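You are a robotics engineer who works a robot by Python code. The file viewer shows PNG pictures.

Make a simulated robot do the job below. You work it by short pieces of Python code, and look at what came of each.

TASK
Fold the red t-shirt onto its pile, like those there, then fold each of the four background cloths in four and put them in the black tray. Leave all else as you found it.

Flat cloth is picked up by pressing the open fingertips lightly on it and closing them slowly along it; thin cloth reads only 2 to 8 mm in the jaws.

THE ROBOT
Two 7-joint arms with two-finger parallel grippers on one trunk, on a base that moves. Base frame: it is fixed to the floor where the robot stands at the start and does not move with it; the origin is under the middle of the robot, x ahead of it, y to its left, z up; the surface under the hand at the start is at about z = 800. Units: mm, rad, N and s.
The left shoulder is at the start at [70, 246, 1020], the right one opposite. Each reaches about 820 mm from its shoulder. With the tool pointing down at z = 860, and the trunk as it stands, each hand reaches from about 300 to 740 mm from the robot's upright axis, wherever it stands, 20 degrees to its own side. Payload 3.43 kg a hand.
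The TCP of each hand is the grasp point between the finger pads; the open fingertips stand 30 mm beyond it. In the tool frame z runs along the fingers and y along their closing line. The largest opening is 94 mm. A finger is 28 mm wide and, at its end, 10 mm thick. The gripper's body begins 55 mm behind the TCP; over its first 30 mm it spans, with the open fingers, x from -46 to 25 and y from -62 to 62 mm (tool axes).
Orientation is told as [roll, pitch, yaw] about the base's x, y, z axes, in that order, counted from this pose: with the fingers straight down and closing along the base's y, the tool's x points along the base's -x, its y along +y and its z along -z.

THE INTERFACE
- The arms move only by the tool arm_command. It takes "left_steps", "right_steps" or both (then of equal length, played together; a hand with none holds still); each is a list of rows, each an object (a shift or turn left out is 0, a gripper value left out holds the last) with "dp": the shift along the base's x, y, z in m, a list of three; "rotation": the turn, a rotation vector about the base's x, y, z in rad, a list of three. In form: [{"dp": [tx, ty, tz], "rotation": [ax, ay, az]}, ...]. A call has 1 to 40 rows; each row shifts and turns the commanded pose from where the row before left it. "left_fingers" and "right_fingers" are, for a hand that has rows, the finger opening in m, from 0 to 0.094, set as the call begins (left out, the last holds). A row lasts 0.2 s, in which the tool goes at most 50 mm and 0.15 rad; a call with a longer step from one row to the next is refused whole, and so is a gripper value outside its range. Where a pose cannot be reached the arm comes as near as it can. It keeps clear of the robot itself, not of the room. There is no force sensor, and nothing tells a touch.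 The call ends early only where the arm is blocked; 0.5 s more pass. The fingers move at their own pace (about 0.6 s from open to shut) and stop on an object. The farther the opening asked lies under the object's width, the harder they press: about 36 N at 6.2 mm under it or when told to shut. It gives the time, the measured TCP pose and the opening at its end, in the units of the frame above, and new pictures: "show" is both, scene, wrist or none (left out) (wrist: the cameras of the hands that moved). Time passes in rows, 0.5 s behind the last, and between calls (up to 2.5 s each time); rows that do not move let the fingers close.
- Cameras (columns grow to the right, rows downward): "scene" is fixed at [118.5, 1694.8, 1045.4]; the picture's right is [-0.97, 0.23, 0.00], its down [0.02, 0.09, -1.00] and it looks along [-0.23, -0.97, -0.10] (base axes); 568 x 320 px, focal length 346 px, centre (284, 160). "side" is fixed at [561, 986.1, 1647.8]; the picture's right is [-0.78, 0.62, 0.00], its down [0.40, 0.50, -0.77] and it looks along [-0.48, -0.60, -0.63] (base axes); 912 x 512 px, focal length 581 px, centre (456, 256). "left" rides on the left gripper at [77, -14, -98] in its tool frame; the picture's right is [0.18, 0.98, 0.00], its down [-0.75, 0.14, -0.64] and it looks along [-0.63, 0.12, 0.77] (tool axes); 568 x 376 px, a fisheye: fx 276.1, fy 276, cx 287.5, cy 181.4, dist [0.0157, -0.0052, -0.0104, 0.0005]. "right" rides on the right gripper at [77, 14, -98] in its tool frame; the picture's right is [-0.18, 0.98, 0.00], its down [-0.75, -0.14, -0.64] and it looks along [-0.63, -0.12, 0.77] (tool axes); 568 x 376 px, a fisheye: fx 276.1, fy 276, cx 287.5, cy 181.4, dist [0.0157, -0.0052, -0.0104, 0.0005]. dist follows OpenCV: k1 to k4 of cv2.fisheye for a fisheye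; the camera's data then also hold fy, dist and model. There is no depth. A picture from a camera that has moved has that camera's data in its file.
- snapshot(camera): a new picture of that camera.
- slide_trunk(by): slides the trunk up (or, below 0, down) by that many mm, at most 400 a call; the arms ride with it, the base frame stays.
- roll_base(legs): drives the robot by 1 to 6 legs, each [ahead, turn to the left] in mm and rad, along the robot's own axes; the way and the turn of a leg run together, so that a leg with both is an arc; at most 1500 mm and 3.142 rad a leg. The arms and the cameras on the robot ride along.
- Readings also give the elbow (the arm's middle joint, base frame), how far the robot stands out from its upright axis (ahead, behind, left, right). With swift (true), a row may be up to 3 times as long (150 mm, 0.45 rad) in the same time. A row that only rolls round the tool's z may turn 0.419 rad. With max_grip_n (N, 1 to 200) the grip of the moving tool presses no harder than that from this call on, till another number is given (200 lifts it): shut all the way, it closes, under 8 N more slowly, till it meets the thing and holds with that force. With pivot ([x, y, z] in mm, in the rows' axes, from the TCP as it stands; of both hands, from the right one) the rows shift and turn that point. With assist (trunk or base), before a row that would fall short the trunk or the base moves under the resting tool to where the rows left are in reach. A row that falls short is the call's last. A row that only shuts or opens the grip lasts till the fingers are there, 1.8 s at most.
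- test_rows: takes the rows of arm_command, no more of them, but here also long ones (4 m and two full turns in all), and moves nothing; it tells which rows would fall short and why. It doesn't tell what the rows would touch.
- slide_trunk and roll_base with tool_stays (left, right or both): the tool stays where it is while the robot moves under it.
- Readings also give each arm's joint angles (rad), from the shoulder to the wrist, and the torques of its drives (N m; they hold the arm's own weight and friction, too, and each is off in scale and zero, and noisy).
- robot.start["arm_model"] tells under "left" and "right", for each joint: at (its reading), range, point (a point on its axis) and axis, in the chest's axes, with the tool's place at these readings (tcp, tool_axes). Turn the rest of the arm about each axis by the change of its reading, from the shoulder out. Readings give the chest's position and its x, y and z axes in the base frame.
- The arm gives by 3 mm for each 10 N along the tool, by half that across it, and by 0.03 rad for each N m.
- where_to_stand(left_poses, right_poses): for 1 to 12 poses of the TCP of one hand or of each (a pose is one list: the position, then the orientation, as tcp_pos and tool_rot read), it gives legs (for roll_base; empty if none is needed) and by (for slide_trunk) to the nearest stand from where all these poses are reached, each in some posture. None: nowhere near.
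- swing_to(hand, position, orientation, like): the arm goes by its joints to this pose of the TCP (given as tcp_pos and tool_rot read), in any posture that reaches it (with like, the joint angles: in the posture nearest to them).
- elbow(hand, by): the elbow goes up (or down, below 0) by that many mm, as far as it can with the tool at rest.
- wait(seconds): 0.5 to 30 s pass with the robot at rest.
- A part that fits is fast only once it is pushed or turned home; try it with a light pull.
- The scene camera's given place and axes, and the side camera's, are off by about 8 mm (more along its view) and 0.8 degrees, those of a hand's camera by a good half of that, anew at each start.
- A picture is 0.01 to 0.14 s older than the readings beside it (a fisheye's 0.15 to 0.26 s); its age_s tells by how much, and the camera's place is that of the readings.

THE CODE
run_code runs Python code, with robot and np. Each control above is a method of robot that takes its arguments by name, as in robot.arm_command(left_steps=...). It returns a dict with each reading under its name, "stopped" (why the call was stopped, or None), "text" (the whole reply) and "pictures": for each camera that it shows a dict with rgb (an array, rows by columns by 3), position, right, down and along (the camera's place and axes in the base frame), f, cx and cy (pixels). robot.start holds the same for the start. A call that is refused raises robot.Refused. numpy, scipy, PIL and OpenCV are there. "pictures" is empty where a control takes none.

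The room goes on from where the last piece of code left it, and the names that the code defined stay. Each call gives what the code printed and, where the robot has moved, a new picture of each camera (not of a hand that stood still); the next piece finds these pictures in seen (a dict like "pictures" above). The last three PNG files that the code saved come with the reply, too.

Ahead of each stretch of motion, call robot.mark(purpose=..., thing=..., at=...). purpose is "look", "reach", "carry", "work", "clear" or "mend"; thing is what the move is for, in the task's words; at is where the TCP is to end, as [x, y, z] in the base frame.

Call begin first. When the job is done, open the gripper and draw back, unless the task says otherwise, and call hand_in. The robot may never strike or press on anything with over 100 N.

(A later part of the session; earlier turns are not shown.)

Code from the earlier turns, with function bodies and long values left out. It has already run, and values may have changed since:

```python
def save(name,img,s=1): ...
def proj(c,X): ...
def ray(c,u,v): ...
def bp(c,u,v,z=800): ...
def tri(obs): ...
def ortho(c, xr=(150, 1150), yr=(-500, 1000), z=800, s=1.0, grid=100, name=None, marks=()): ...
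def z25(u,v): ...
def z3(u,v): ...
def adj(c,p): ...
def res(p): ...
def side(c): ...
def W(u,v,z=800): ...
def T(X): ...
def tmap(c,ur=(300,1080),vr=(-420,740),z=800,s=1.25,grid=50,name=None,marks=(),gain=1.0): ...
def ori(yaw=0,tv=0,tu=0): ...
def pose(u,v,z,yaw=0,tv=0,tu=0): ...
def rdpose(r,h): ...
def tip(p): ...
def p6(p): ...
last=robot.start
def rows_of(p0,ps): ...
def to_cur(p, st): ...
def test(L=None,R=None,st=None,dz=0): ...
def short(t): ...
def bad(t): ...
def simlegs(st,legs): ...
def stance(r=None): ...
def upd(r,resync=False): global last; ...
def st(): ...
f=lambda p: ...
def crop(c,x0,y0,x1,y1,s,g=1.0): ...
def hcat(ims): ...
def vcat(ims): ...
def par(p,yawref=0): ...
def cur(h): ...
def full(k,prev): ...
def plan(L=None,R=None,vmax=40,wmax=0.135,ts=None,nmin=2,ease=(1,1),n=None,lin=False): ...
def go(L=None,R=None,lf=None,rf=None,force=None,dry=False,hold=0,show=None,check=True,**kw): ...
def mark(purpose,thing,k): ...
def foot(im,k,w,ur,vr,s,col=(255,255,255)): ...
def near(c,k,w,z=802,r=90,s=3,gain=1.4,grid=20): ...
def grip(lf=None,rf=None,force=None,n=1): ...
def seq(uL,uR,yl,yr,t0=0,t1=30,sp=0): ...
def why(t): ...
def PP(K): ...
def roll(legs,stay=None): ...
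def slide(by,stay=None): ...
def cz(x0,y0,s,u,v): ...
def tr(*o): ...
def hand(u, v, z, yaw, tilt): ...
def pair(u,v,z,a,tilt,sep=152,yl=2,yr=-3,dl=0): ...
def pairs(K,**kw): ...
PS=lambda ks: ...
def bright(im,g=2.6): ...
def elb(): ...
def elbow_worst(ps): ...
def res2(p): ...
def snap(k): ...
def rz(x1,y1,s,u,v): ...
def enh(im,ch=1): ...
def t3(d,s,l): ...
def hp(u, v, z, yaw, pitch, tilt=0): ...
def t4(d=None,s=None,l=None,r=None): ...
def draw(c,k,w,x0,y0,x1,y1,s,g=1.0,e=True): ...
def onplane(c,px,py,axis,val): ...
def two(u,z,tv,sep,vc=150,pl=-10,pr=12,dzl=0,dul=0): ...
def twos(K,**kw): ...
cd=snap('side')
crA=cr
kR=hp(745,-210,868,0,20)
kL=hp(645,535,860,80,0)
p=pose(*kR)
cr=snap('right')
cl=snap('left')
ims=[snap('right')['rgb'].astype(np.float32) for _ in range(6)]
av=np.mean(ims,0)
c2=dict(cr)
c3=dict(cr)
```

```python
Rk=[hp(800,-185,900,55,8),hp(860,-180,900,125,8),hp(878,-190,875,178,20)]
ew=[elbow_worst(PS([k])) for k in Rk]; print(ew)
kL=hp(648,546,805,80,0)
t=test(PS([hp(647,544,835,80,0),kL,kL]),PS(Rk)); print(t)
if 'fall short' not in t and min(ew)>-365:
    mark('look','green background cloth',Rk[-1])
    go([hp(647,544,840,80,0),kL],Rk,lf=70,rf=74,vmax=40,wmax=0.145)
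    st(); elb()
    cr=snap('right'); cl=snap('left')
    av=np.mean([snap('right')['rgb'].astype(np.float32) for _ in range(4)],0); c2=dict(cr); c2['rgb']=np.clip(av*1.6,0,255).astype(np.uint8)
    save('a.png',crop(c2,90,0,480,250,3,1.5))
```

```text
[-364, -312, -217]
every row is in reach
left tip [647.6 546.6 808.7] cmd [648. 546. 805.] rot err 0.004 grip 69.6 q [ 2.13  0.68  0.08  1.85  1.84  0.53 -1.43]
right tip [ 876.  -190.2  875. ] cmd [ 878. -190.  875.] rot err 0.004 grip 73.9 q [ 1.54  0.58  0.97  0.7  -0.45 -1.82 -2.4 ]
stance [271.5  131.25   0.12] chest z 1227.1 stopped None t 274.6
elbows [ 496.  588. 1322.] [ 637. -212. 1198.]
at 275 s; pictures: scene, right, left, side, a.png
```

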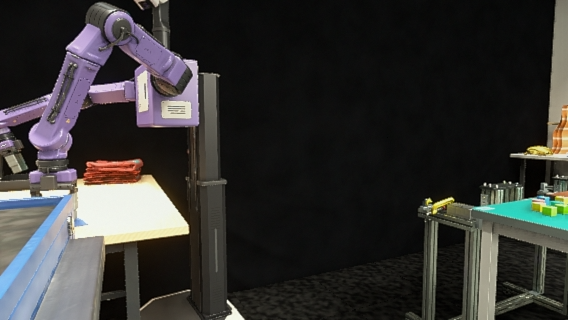

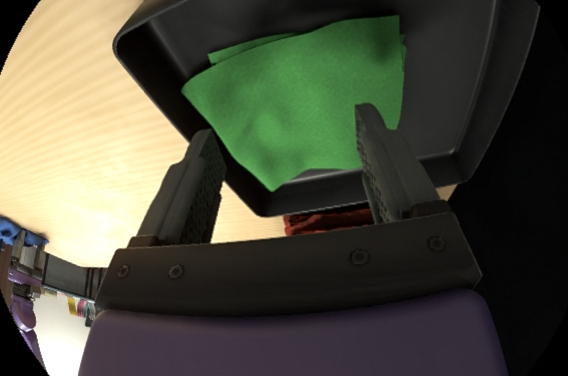

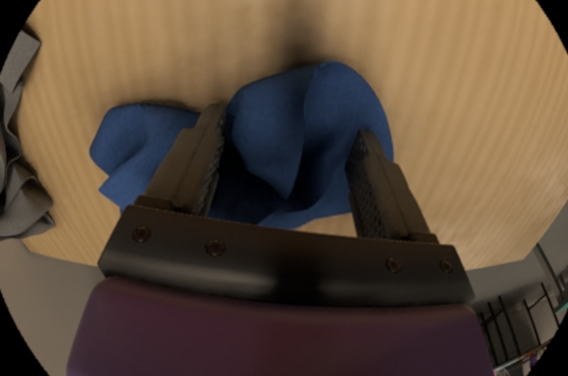

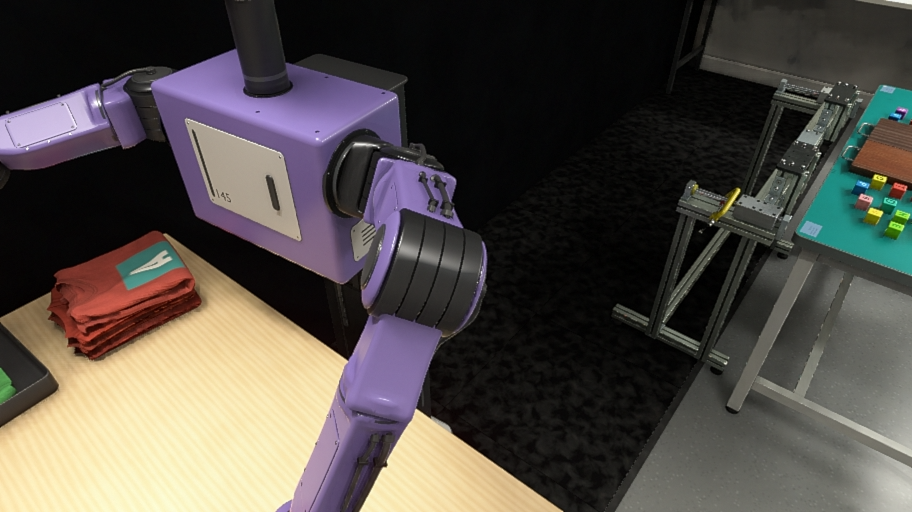

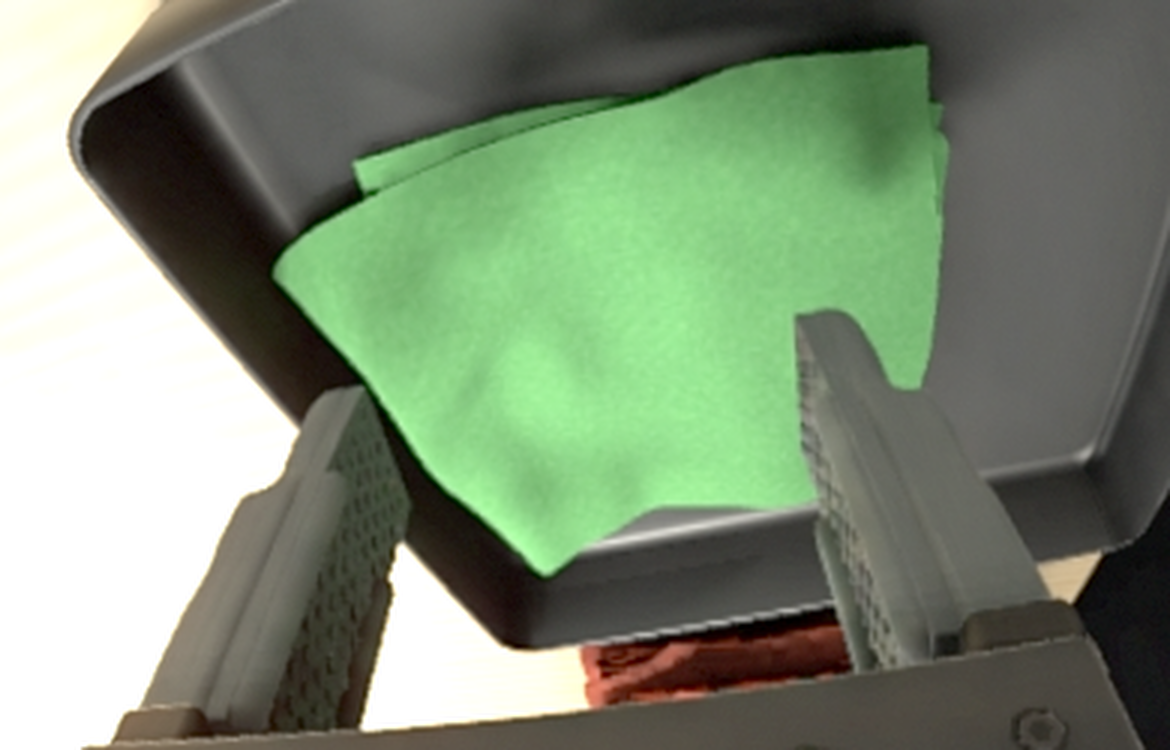

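```python
crC=c2
ims=[]
for c,g in((crA,2.2),(crC,1.6)):
    for z in(848,822):
        ims.append(tmap(c,(690,960),(-200,-90),z,3,20,gain=g))
save('a.png',hcat(ims))
print('far fold corner',tr((crC,cz(90,0,3,278,268)),(c3,cz(340,120,10,440,600))))
print('ridge corner',tr((crC,cz(90,0,3,548,575)),(c3,cz(90,0,3,868,318))))
print('tuck corner',T(bp(crC,*cz(90,0,3,355,162),805)).round(0),T(bp(crC,*cz(90,0,3,630,97),808)).round(0))
print('far right corner',tr((crC,cz(90,0,3,927,46)),(crA,cz(155,10,6,357,853))))
```

```text
far fold corner (array([ 891.4, -126.4,  823.9]), array([2.2, 2.2]))
ridge corner (array([ 758.5, -151.5,  838.9]), array([0.7, 0.7]))
tuck corner [ 901. -145.  805.] [ 901. -208.  808.]
far right corner (array([ 902.4, -275. ,  805.1]), array([0.5, 0.5]))
at 275 s; pictures: a.png
```

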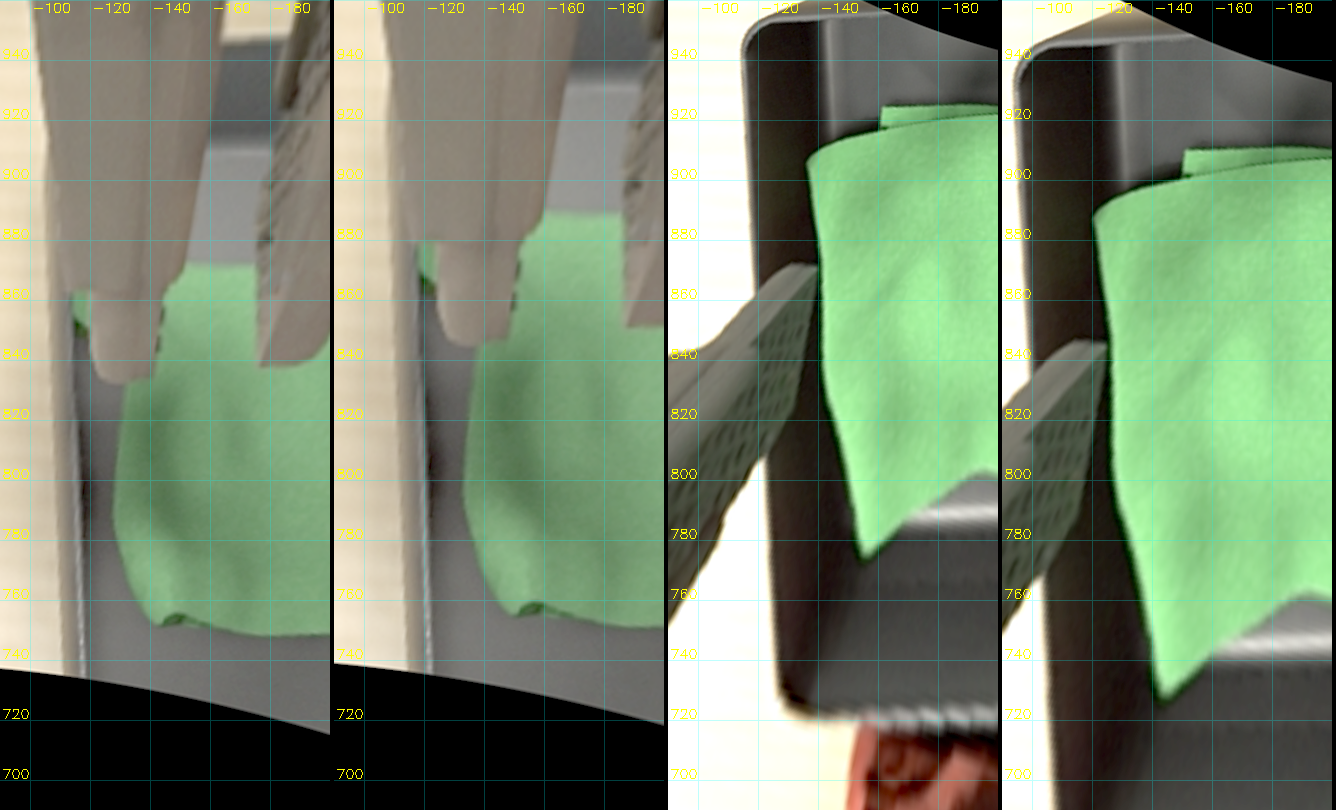

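```python
kG=hp(826,-147,812,182,0,-10)
kH=hp(826,-147,846,182,0,-10)
print(elbow_worst(PS([kH,kG])),test(None,PS([kH,kG])))
mark('mend','green background cloth',kG)
go(None,[hp(845,-160,872,181,8,-6),kH],rf=32,vmax=30)
st(); elb()
cr=snap('right')
save('a.png',crop(cr,150,0,450,250,4,2.0))
```

```text
-329 every row is in reach
left tip [647.8 547.3 807.7] cmd [648. 546. 805.] rot err 0.004 grip 69.6 q [ 2.13  0.68  0.08  1.85  1.84  0.52 -1.43]
right tip [ 825.3 -145.2  846.2] cmd [ 826. -147.  846.] rot err 0.006 grip 31.9 q [ 1.69  1.03  0.93  1.53 -1.   -1.12 -2.39]
stance [271.6  131.23   0.12] chest z 1226.7 stopped None t 276.1
elbows [ 494.  589. 1322.] [ 568. -320. 1227.]
at 276 s; pictures: scene, right, side, a.png
```

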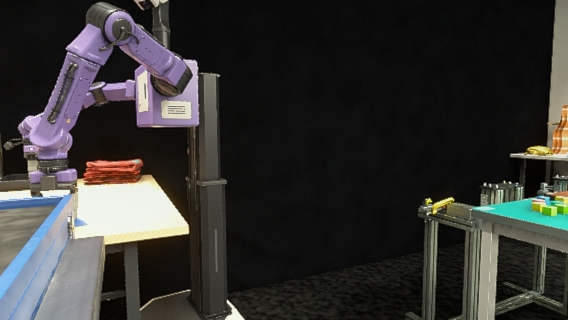

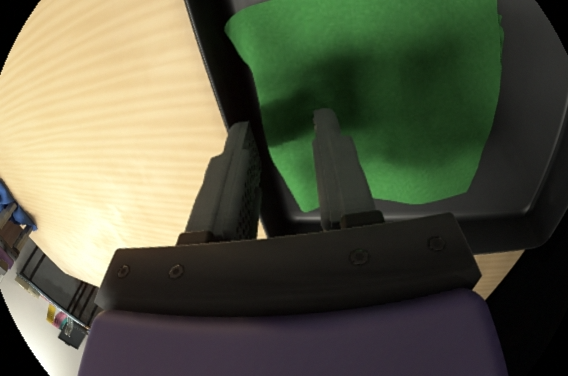

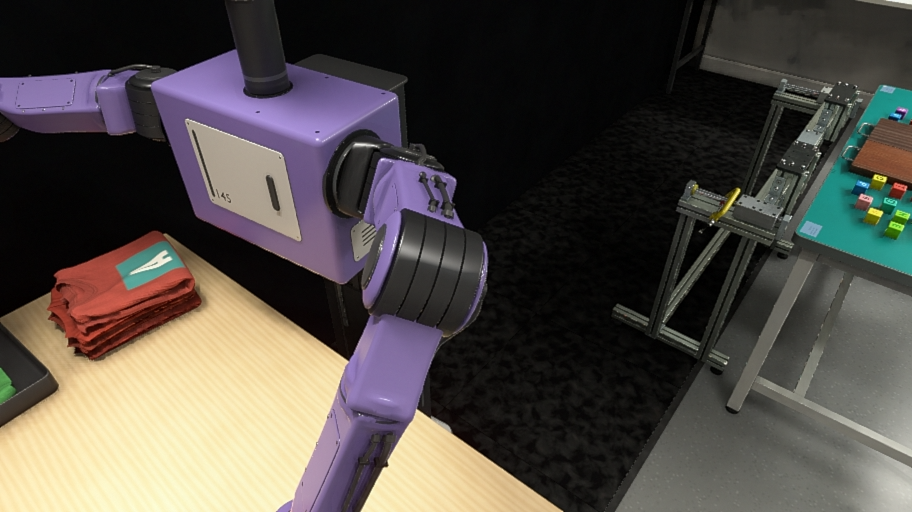

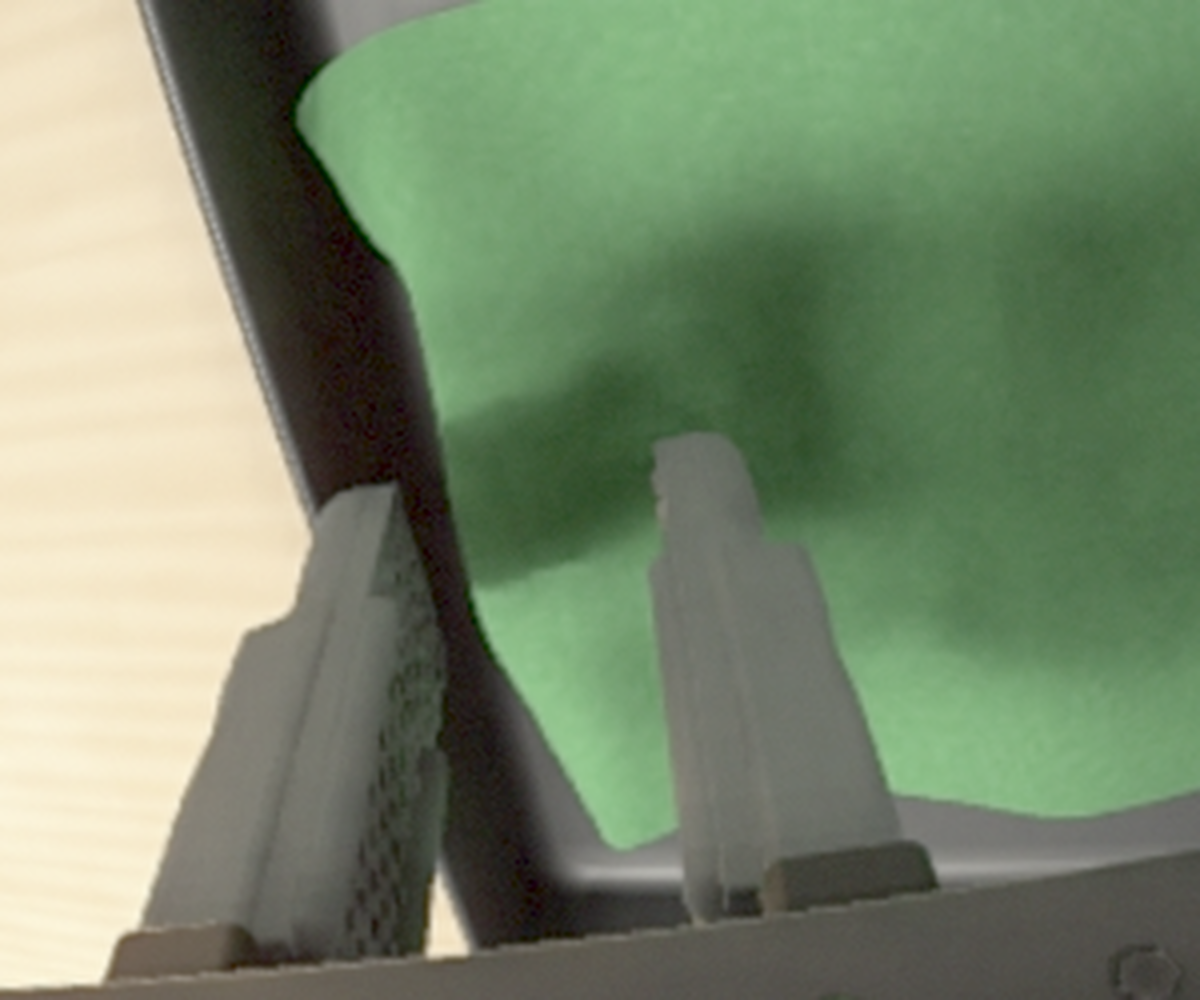

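```python
for z in(835,840,845,850):
    a=[T(bp(cr,*cz(150,0,4,*p),z)).round(1)[:2] for p in[(160,20),(240,310),(308,505)]]
    b=[T(bp(crC,*cz(90,0,3,*p),z)).round(1)[:2] for p in[(170,262),(290,418)]]
    f=[T(bp(cr,*cz(150,0,4,*p),z)).round(1)[:2] for p in[(425,350),(450,500),(475,605)]]
    print(z,'rim in',a,'C outer',b,'fold',f)
p=rdpose(last,'right')
print([T(p[0]+p[1].apply([0,y,30])).round(1) for y in(-26,-16,16,26)])
```

```text
835 rim in [array([ 904.3, -107.1]), array([ 862.3, -107.3]), array([ 830.4, -109. ])] C outer [array([ 909.1, -108.9]), array([ 853.1, -108.9])] fold [array([ 852.9, -132.5]), array([ 829.5, -131.3]), array([ 811. , -131.5])]
840 rim in [array([ 904.2, -109.8]), array([ 863.8, -110.1]), array([ 833.1, -111.6])] C outer [array([ 912.2, -112.7]), array([ 858.2, -112.7])] fold [array([ 854.7, -134.3]), array([ 832.2, -133.1]), array([ 814.4, -133.3])]
845 rim in [array([ 904.1, -112.6]), array([ 865.3, -112.8]), array([ 835.8, -114.3])] C outer [array([ 915.2, -116.4]), array([ 863.4, -116.5])] fold [array([ 856.6, -136.1]), array([ 835., -135.]), array([ 817.8, -135.1])]
850 rim in [array([ 904.1, -115.3]), array([ 866.8, -115.5]), array([ 838.5, -117. ])] C outer [array([ 918.3, -120.2]), array([ 868.6, -120.2])] fold [array([ 858.4, -137.9]), array([ 837.7, -136.8]), array([ 821.2, -136.9])]
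[array([ 824.4, -119.6,  850.6]), array([ 824.7, -129.5,  848.9]), array([ 825.9, -161. ,  843.5]), array([ 826.2, -170.8,  841.8])]
at 276 s; pictures: none, as the robot has not moved
```

```python
kG=hp(826,-147,811,182,0,-9)
go(None,[kG],vmax=14); st()
cr=snap('right'); a=crop(cr,150,0,450,250,2.5,2.0)
grip(None,0,7,n=1); print(last['right_grip_width'])
cr=snap('right'); b=crop(cr,150,0,450,250,2.5,2.0)
save('a.png',hcat([a,b]))
```

```text
left tip [647.8 547.1 807.9] cmd [648. 546. 805.] rot err 0.004 grip 69.6 q [ 2.13  0.68  0.08  1.85  1.84  0.52 -1.43]
right tip [ 825.3 -146.2  813.3] cmd [ 826. -147.  811.] rot err 0.002 grip 31.9 q [ 1.62  0.97  0.92  1.47 -1.01 -1.04 -2.43]
stance [271.5  131.25   0.12] chest z 1226.7 stopped None t 277.2
2.5
at 279 s; pictures: scene, right, side, a.png
```

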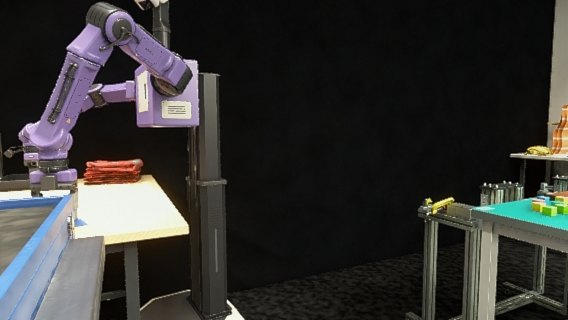

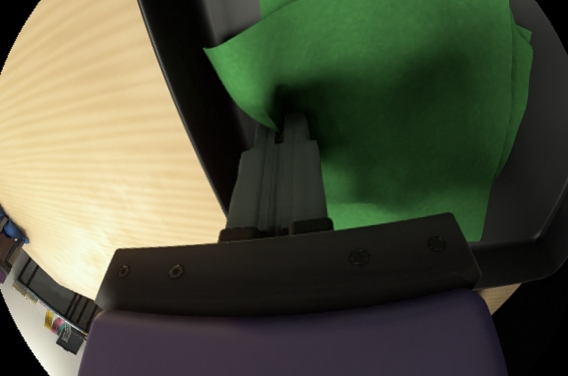

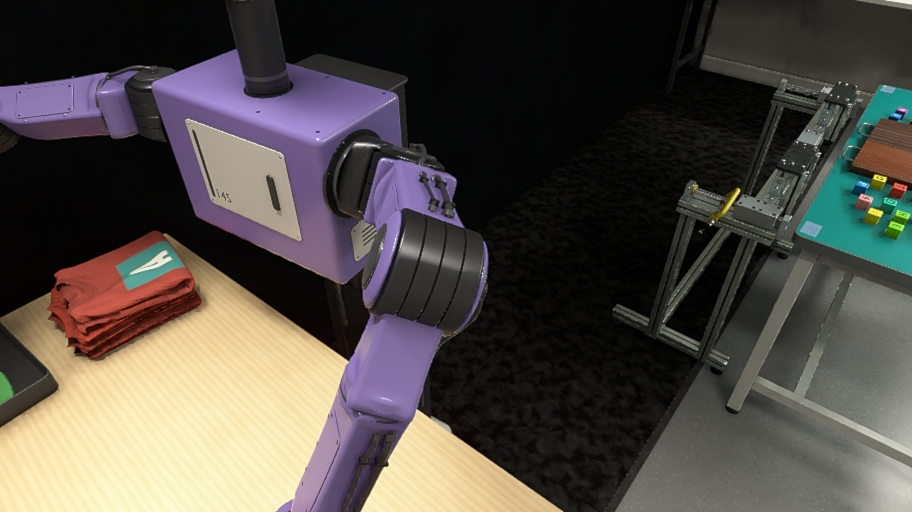

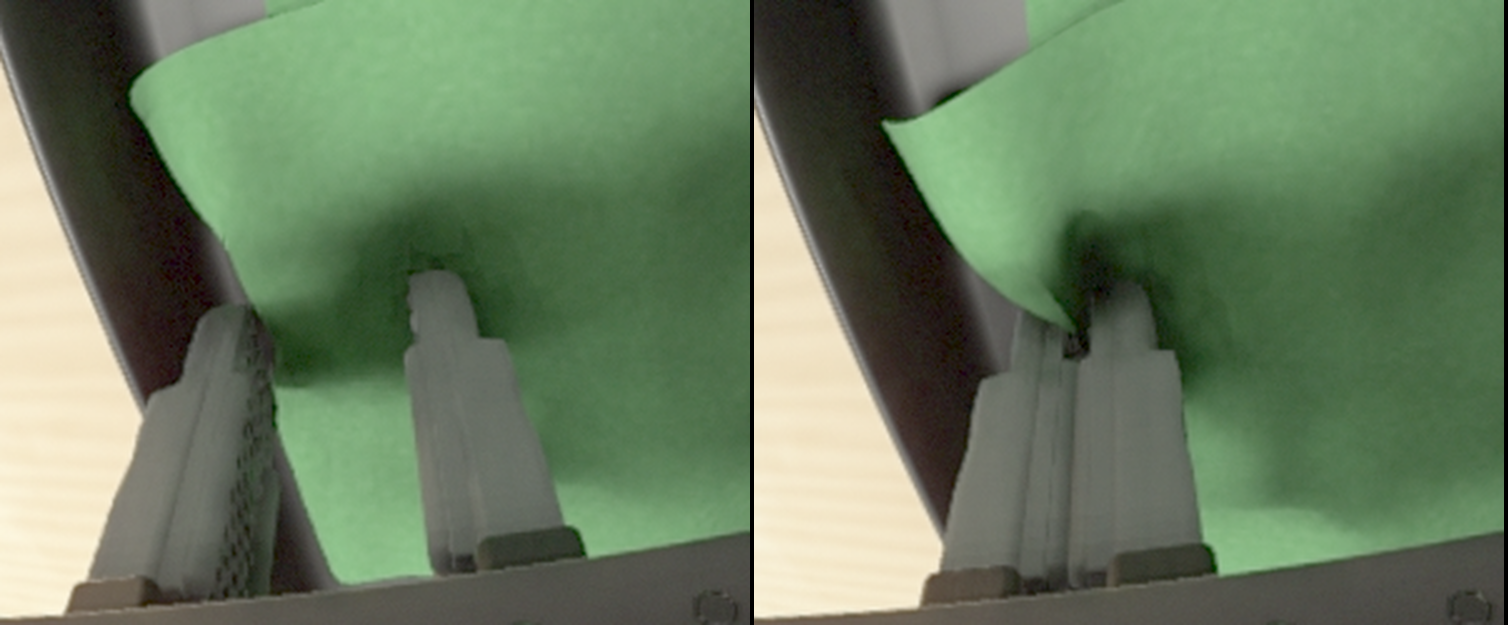

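```python
grip(None,0,40)
Rk=[hp(826,-152,850,182,0,-4),hp(826,-165,965,181,0,0)]
print(elbow_worst(PS(Rk)))
mark('mend','green background cloth',Rk[-1])
go(None,Rk,vmax=25); st(); elb()
cs=snap('scene'); cd=snap('side'); cr=snap('right')
save('a.png',hcat([crop(cr,150,0,450,250,2.5,2.0),crop(cd,0,260,100,420,4,1.3)]))
save('b.png',crop(cs,0,125,70,195,12,1.6))
```

```text
-338
left tip [647.9 547.  807.8] cmd [648. 546. 805.] rot err 0.004 grip 69.6 q [ 2.13  0.68  0.08  1.85  1.84  0.52 -1.43]
right tip [ 825.4 -166.2  965.7] cmd [ 826. -165.  965.] rot err 0.002 grip 2.5 q [ 2.03  1.07  0.87  1.68 -0.94 -1.5  -2.1 ]
stance [271.5  131.25   0.12] chest z 1228.0 stopped None t 282.1
elbows [ 497.  588. 1321.] [ 549. -330. 1278.]
at 282 s; pictures: scene, right, side, a.png, b.png
```

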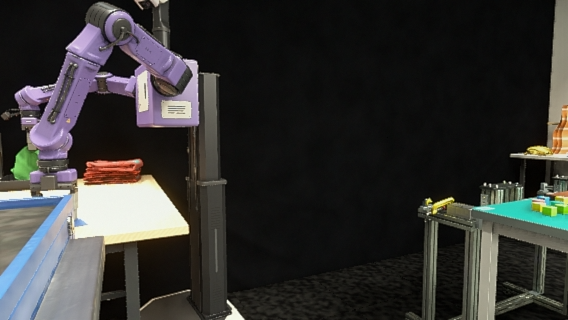

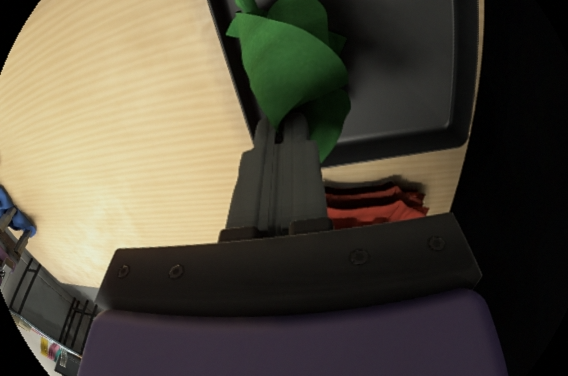

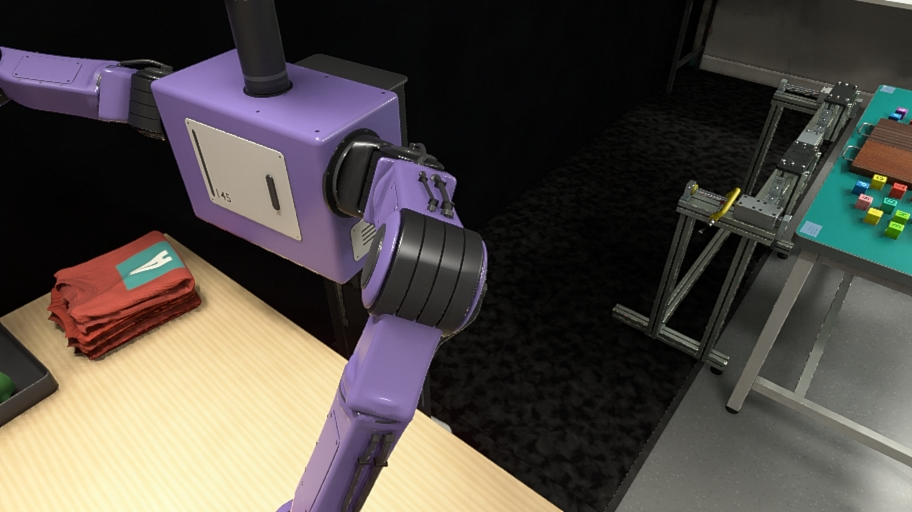

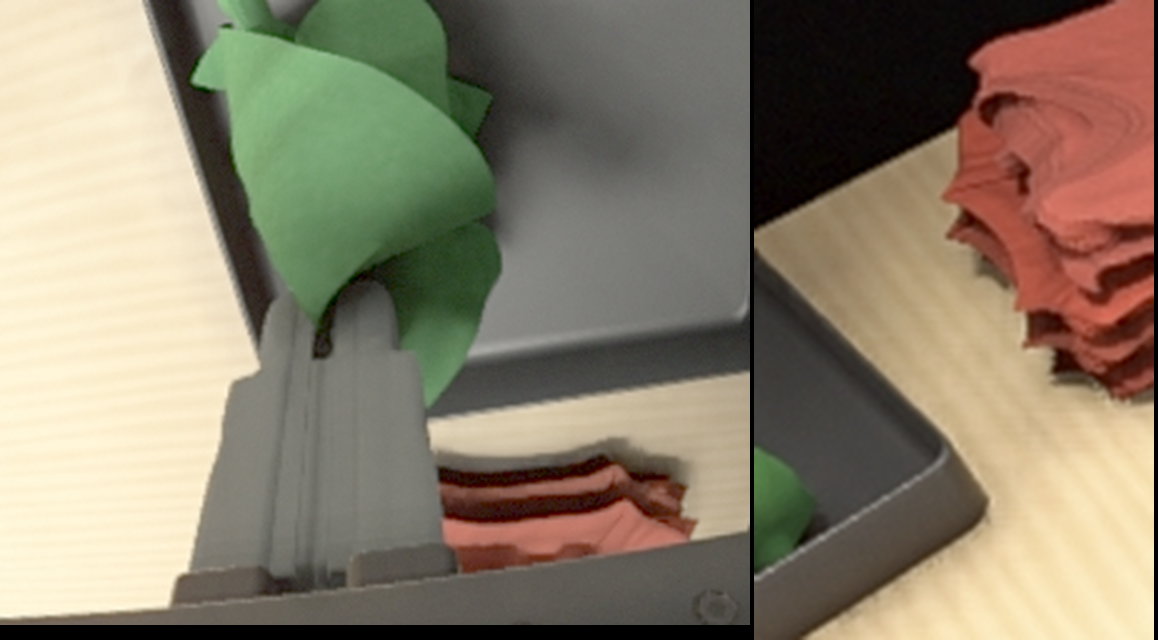

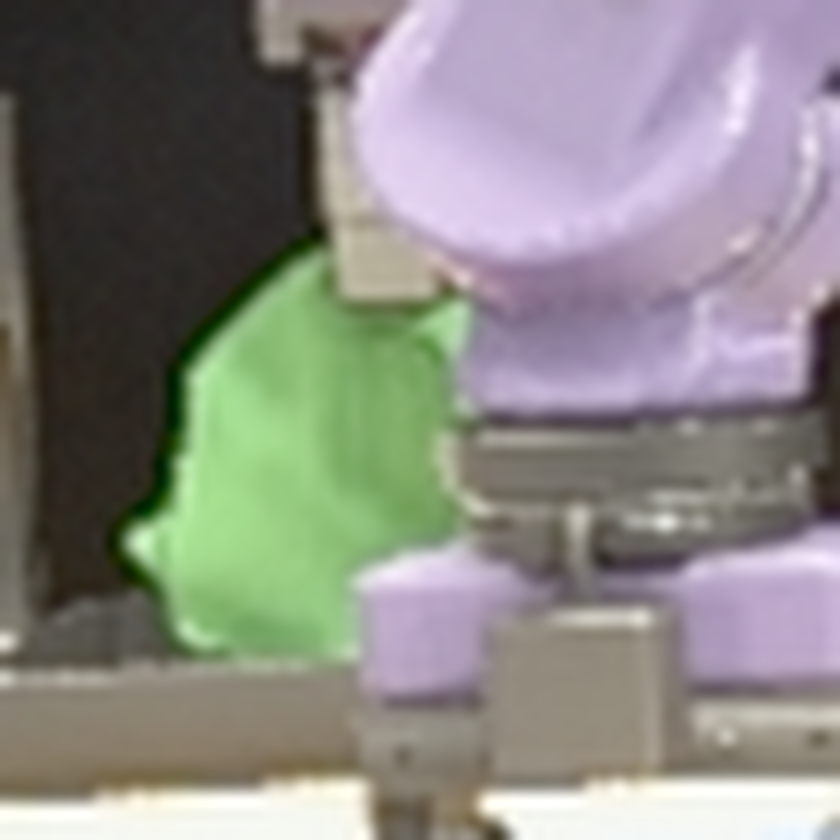

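```python
Rk=[hp(815,-140,1100,175,0),hp(760,20,1260,140,5),hp(690,170,1345,100,15)]
Lk=[hp(648,546,880,80,0),hp(670,480,1000,88,-45),hp(690,400,1030,90,-95)]
print([elbow_worst(PS([k])) for k in Rk])
for y in(90,270):
    sg=1 if y==90 else -1
    print(y,test(PS(Lk[:1]+[hp(670,480,1000,(80+y)/2,-45*sg if y==90 else 0),hp(690,400,1030,y,-95*sg),hp(690,190,1100,y,-125*sg),hp(690,230,1150,y,-70*sg),hp(690,260,1210,y,-10*sg)]),PS(Rk+[Rk[-1]]+[hp(690,0,1300,90,20),hp(690,-40,1050,90,70)]))[:600])
```

```text
[-332, -243, -166]
90 every row is in reach
270 every row is in reach
at 283 s; pictures: scene, side
```

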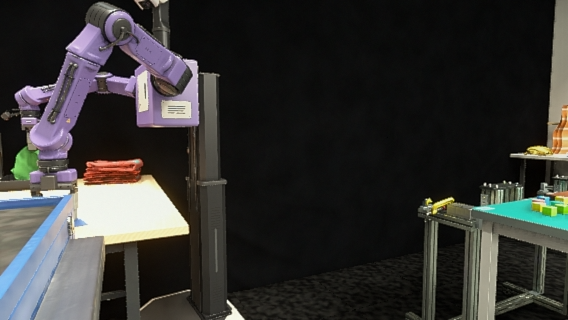

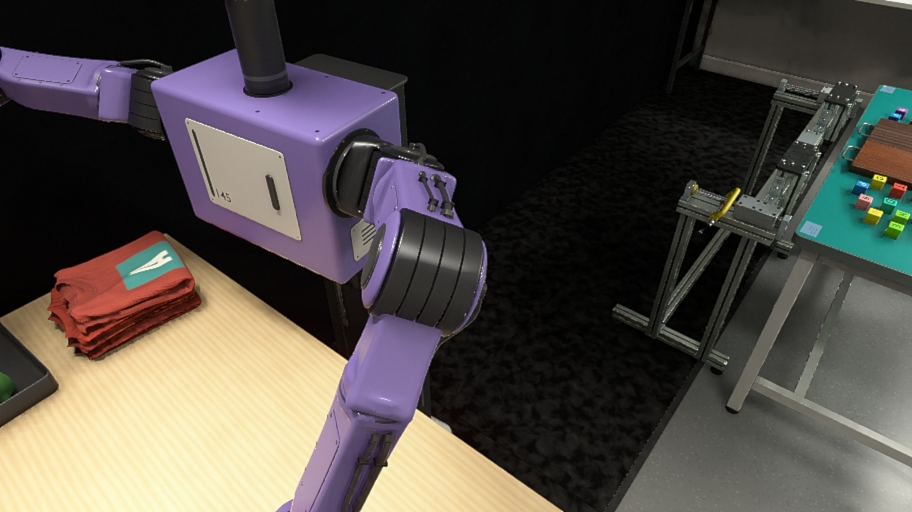

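```python
Lk=[hp(648,546,880,80,0),hp(675,480,930,88,-45),hp(700,395,945,90,-85)]
mark('mend','green background cloth',Rk[-1])
go(Lk,Rk,lf=50,vmax=45,hold=4); st(); elb()
cs=snap('scene'); cd=snap('side'); cr=snap('right'); cl=snap('left')
save('a.png',hcat([enh(crop(cd,0,130,200,450,3)),enh(crop(cs,20,25,100,145,8))]))
save('b.png',hcat([crop(cr,150,0,450,250,2.5,1.6),crop(cl,150,0,450,250,2.5,2.0)]))
```

```text
left tip [699.3 394.5 947.7] cmd [700. 395. 945.] rot err 0.005 grip 49.9 q [ 1.33  1.06  1.12  1.37  2.74  1.61 -2.73]
right tip [ 691.4  171.5 1345.9] cmd [ 690.  170. 1345.] rot err 0.001 grip 2.5 q [ 2.77  0.26  0.93  1.4   0.32 -1.83 -0.23]
stance [271.5  131.25   0.12] chest z 1228.3 stopped None t 287.6
elbows [ 437.  639. 1171.] [ 494. -140. 1485.]
at 288 s; pictures: scene, right, left, side, a.png, b.png
```

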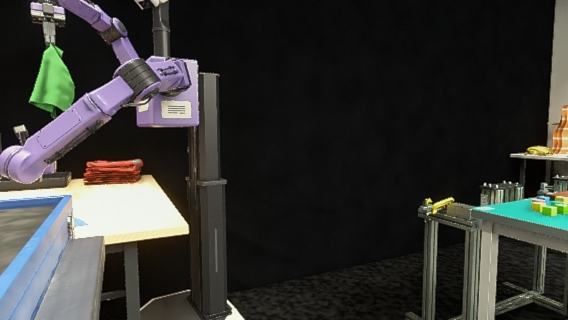

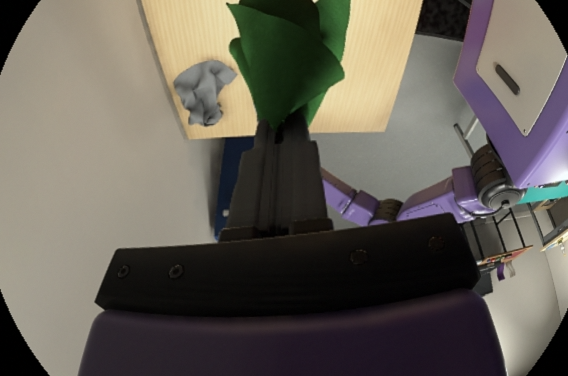

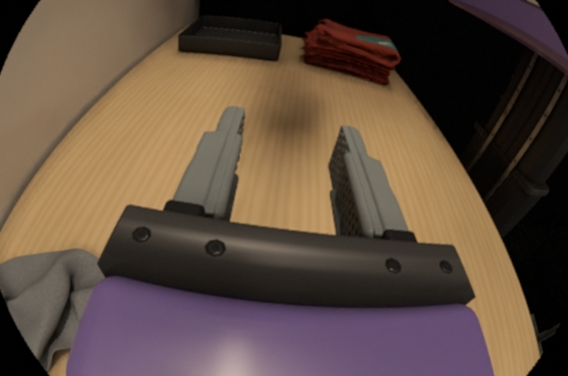

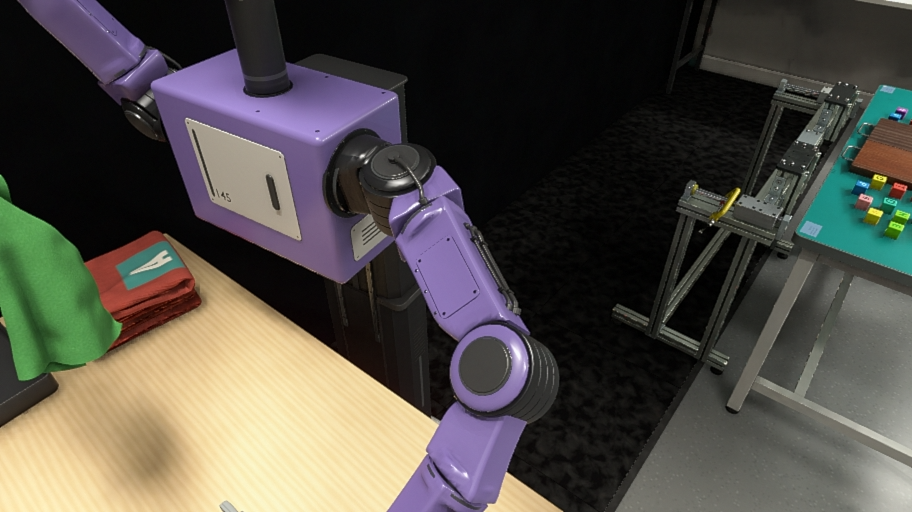

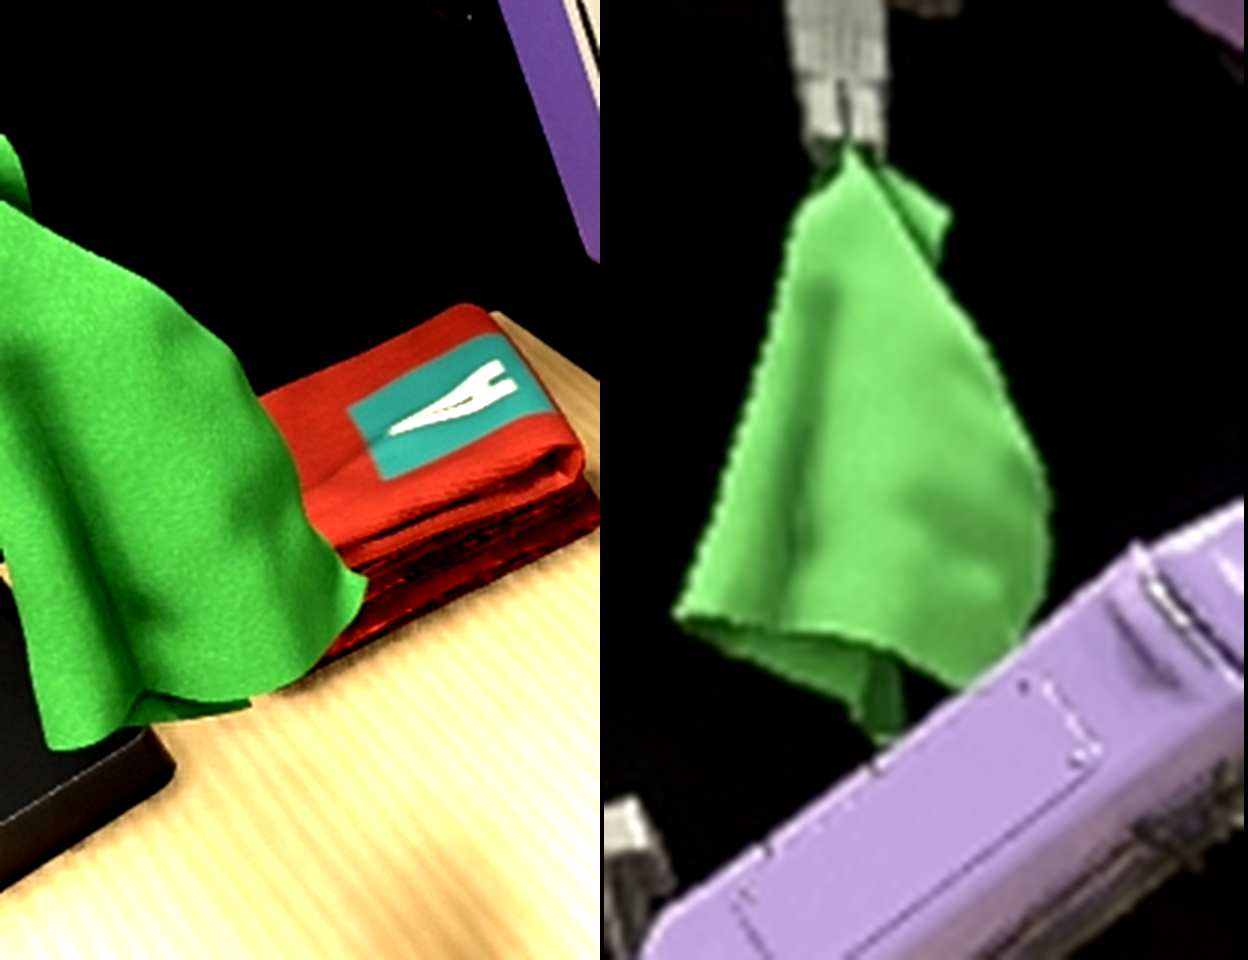

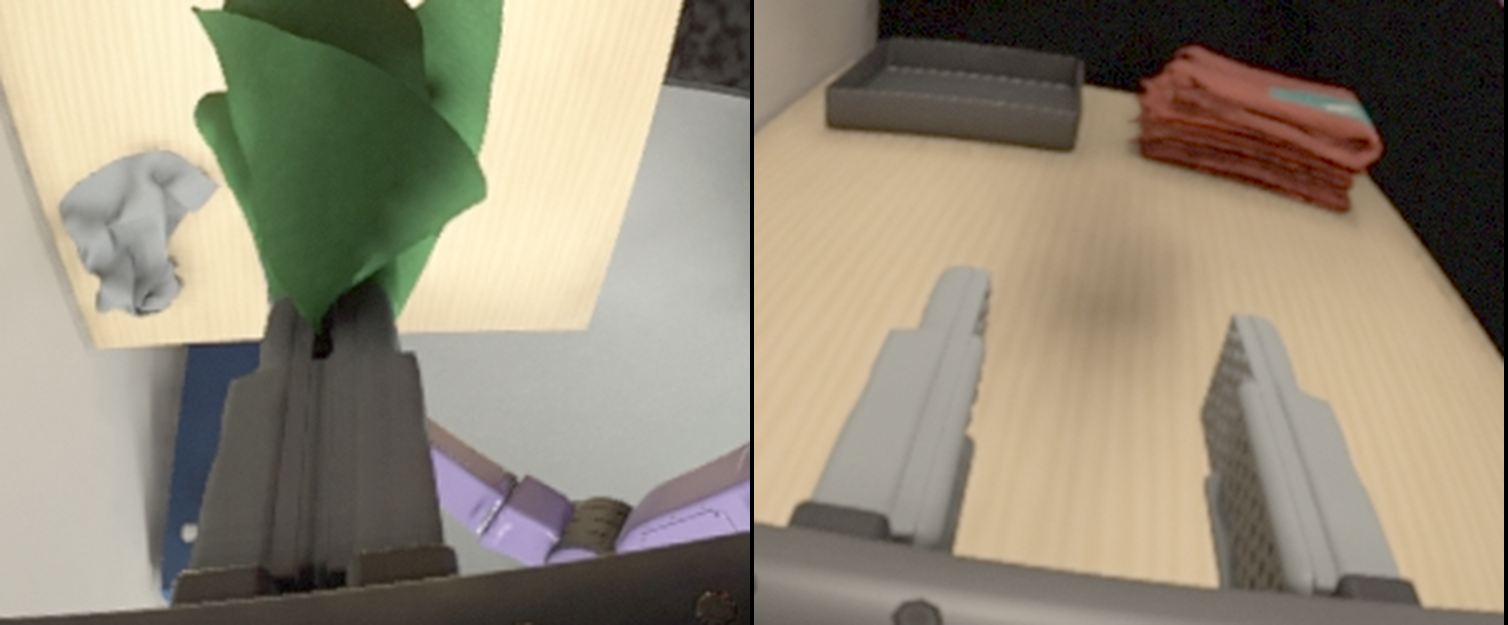

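```python
Dd=lambda x,y:(cd,cz(0,130,3,x,y)); Ss=lambda x,y:(cs,cz(20,25,8,x-604,y))
print('C2',tr(Dd(250,706),Ss(885,748)))
print('C1',tr(Dd(366,578),Ss(1015,690)), tr(Dd(366,578),Ss(1000,720)))
print('fold',tr(Dd(50,748),Ss(675,612)))
print('hem',tr(Dd(290,680),Ss(950,685)),tr(Dd(200,698),Ss(870,640)))
for z in(1070,1080,1090,1100): print(z,onplane(cd,*cz(0,130,3,366,578),2,z))
```

```text
C2 (array([ 687.2,  191.8, 1085.8]), array([1.8, 1.8]))
C1 (array([ 632.9,  194.7, 1112.8]), array([3., 3.])) (array([ 635.5,  183.9, 1101.9]), array([8.1, 8.1]))
fold (array([ 750.7,  219.3, 1140.4]), array([0.5, 0.5]))
hem (array([ 666.5,  216.1, 1110. ]), array([9.6, 9.6])) (array([ 694.5,  219. , 1128.2]), array([10.2, 10.2]))
1070 [ 619.2  140.7 1070. ]
1080 [ 621.7  153.  1080. ]
1090 [ 624.2  165.2 1090. ]
1100 [ 626.7  177.5 1100. ]
at 288 s; pictures: none, as the robot has not moved
```

```python
kP=hp(685,290,1040,92,-118)
mark('reach','green background cloth',hp(687,175,1105,92,-118))
go([kP],None,vmax=40); st(); elb()
cs=snap('scene'); cd=snap('side'); cr=snap('right'); cl=snap('left')
save('a.png',hcat([enh(crop(cd,0,130,200,450,3)),enh(crop(cs,20,25,100,145,8))]))
save('b.png',enh(crop(cl,150,0,450,250,4)))
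```

```text
left tip [ 684.1  289.1 1042.3] cmd [ 685.  290. 1040.] rot err 0.003 grip 49.9 q [ 0.68  0.96  1.88  1.61  2.86  1.56 -2.69]
right tip [ 691.1  169.9 1346.7] cmd [ 690.  170. 1345.] rot err 0.001 grip 2.5 q [ 2.77  0.26  0.93  1.4   0.32 -1.84 -0.23]
stance [271.5  131.25   0.12] chest z 1227.2 stopped None t 290.8
elbows [ 405.  618. 1083.] [ 495. -142. 1485.]
at 291 s; pictures: scene, left, side, a.png, b.png
```

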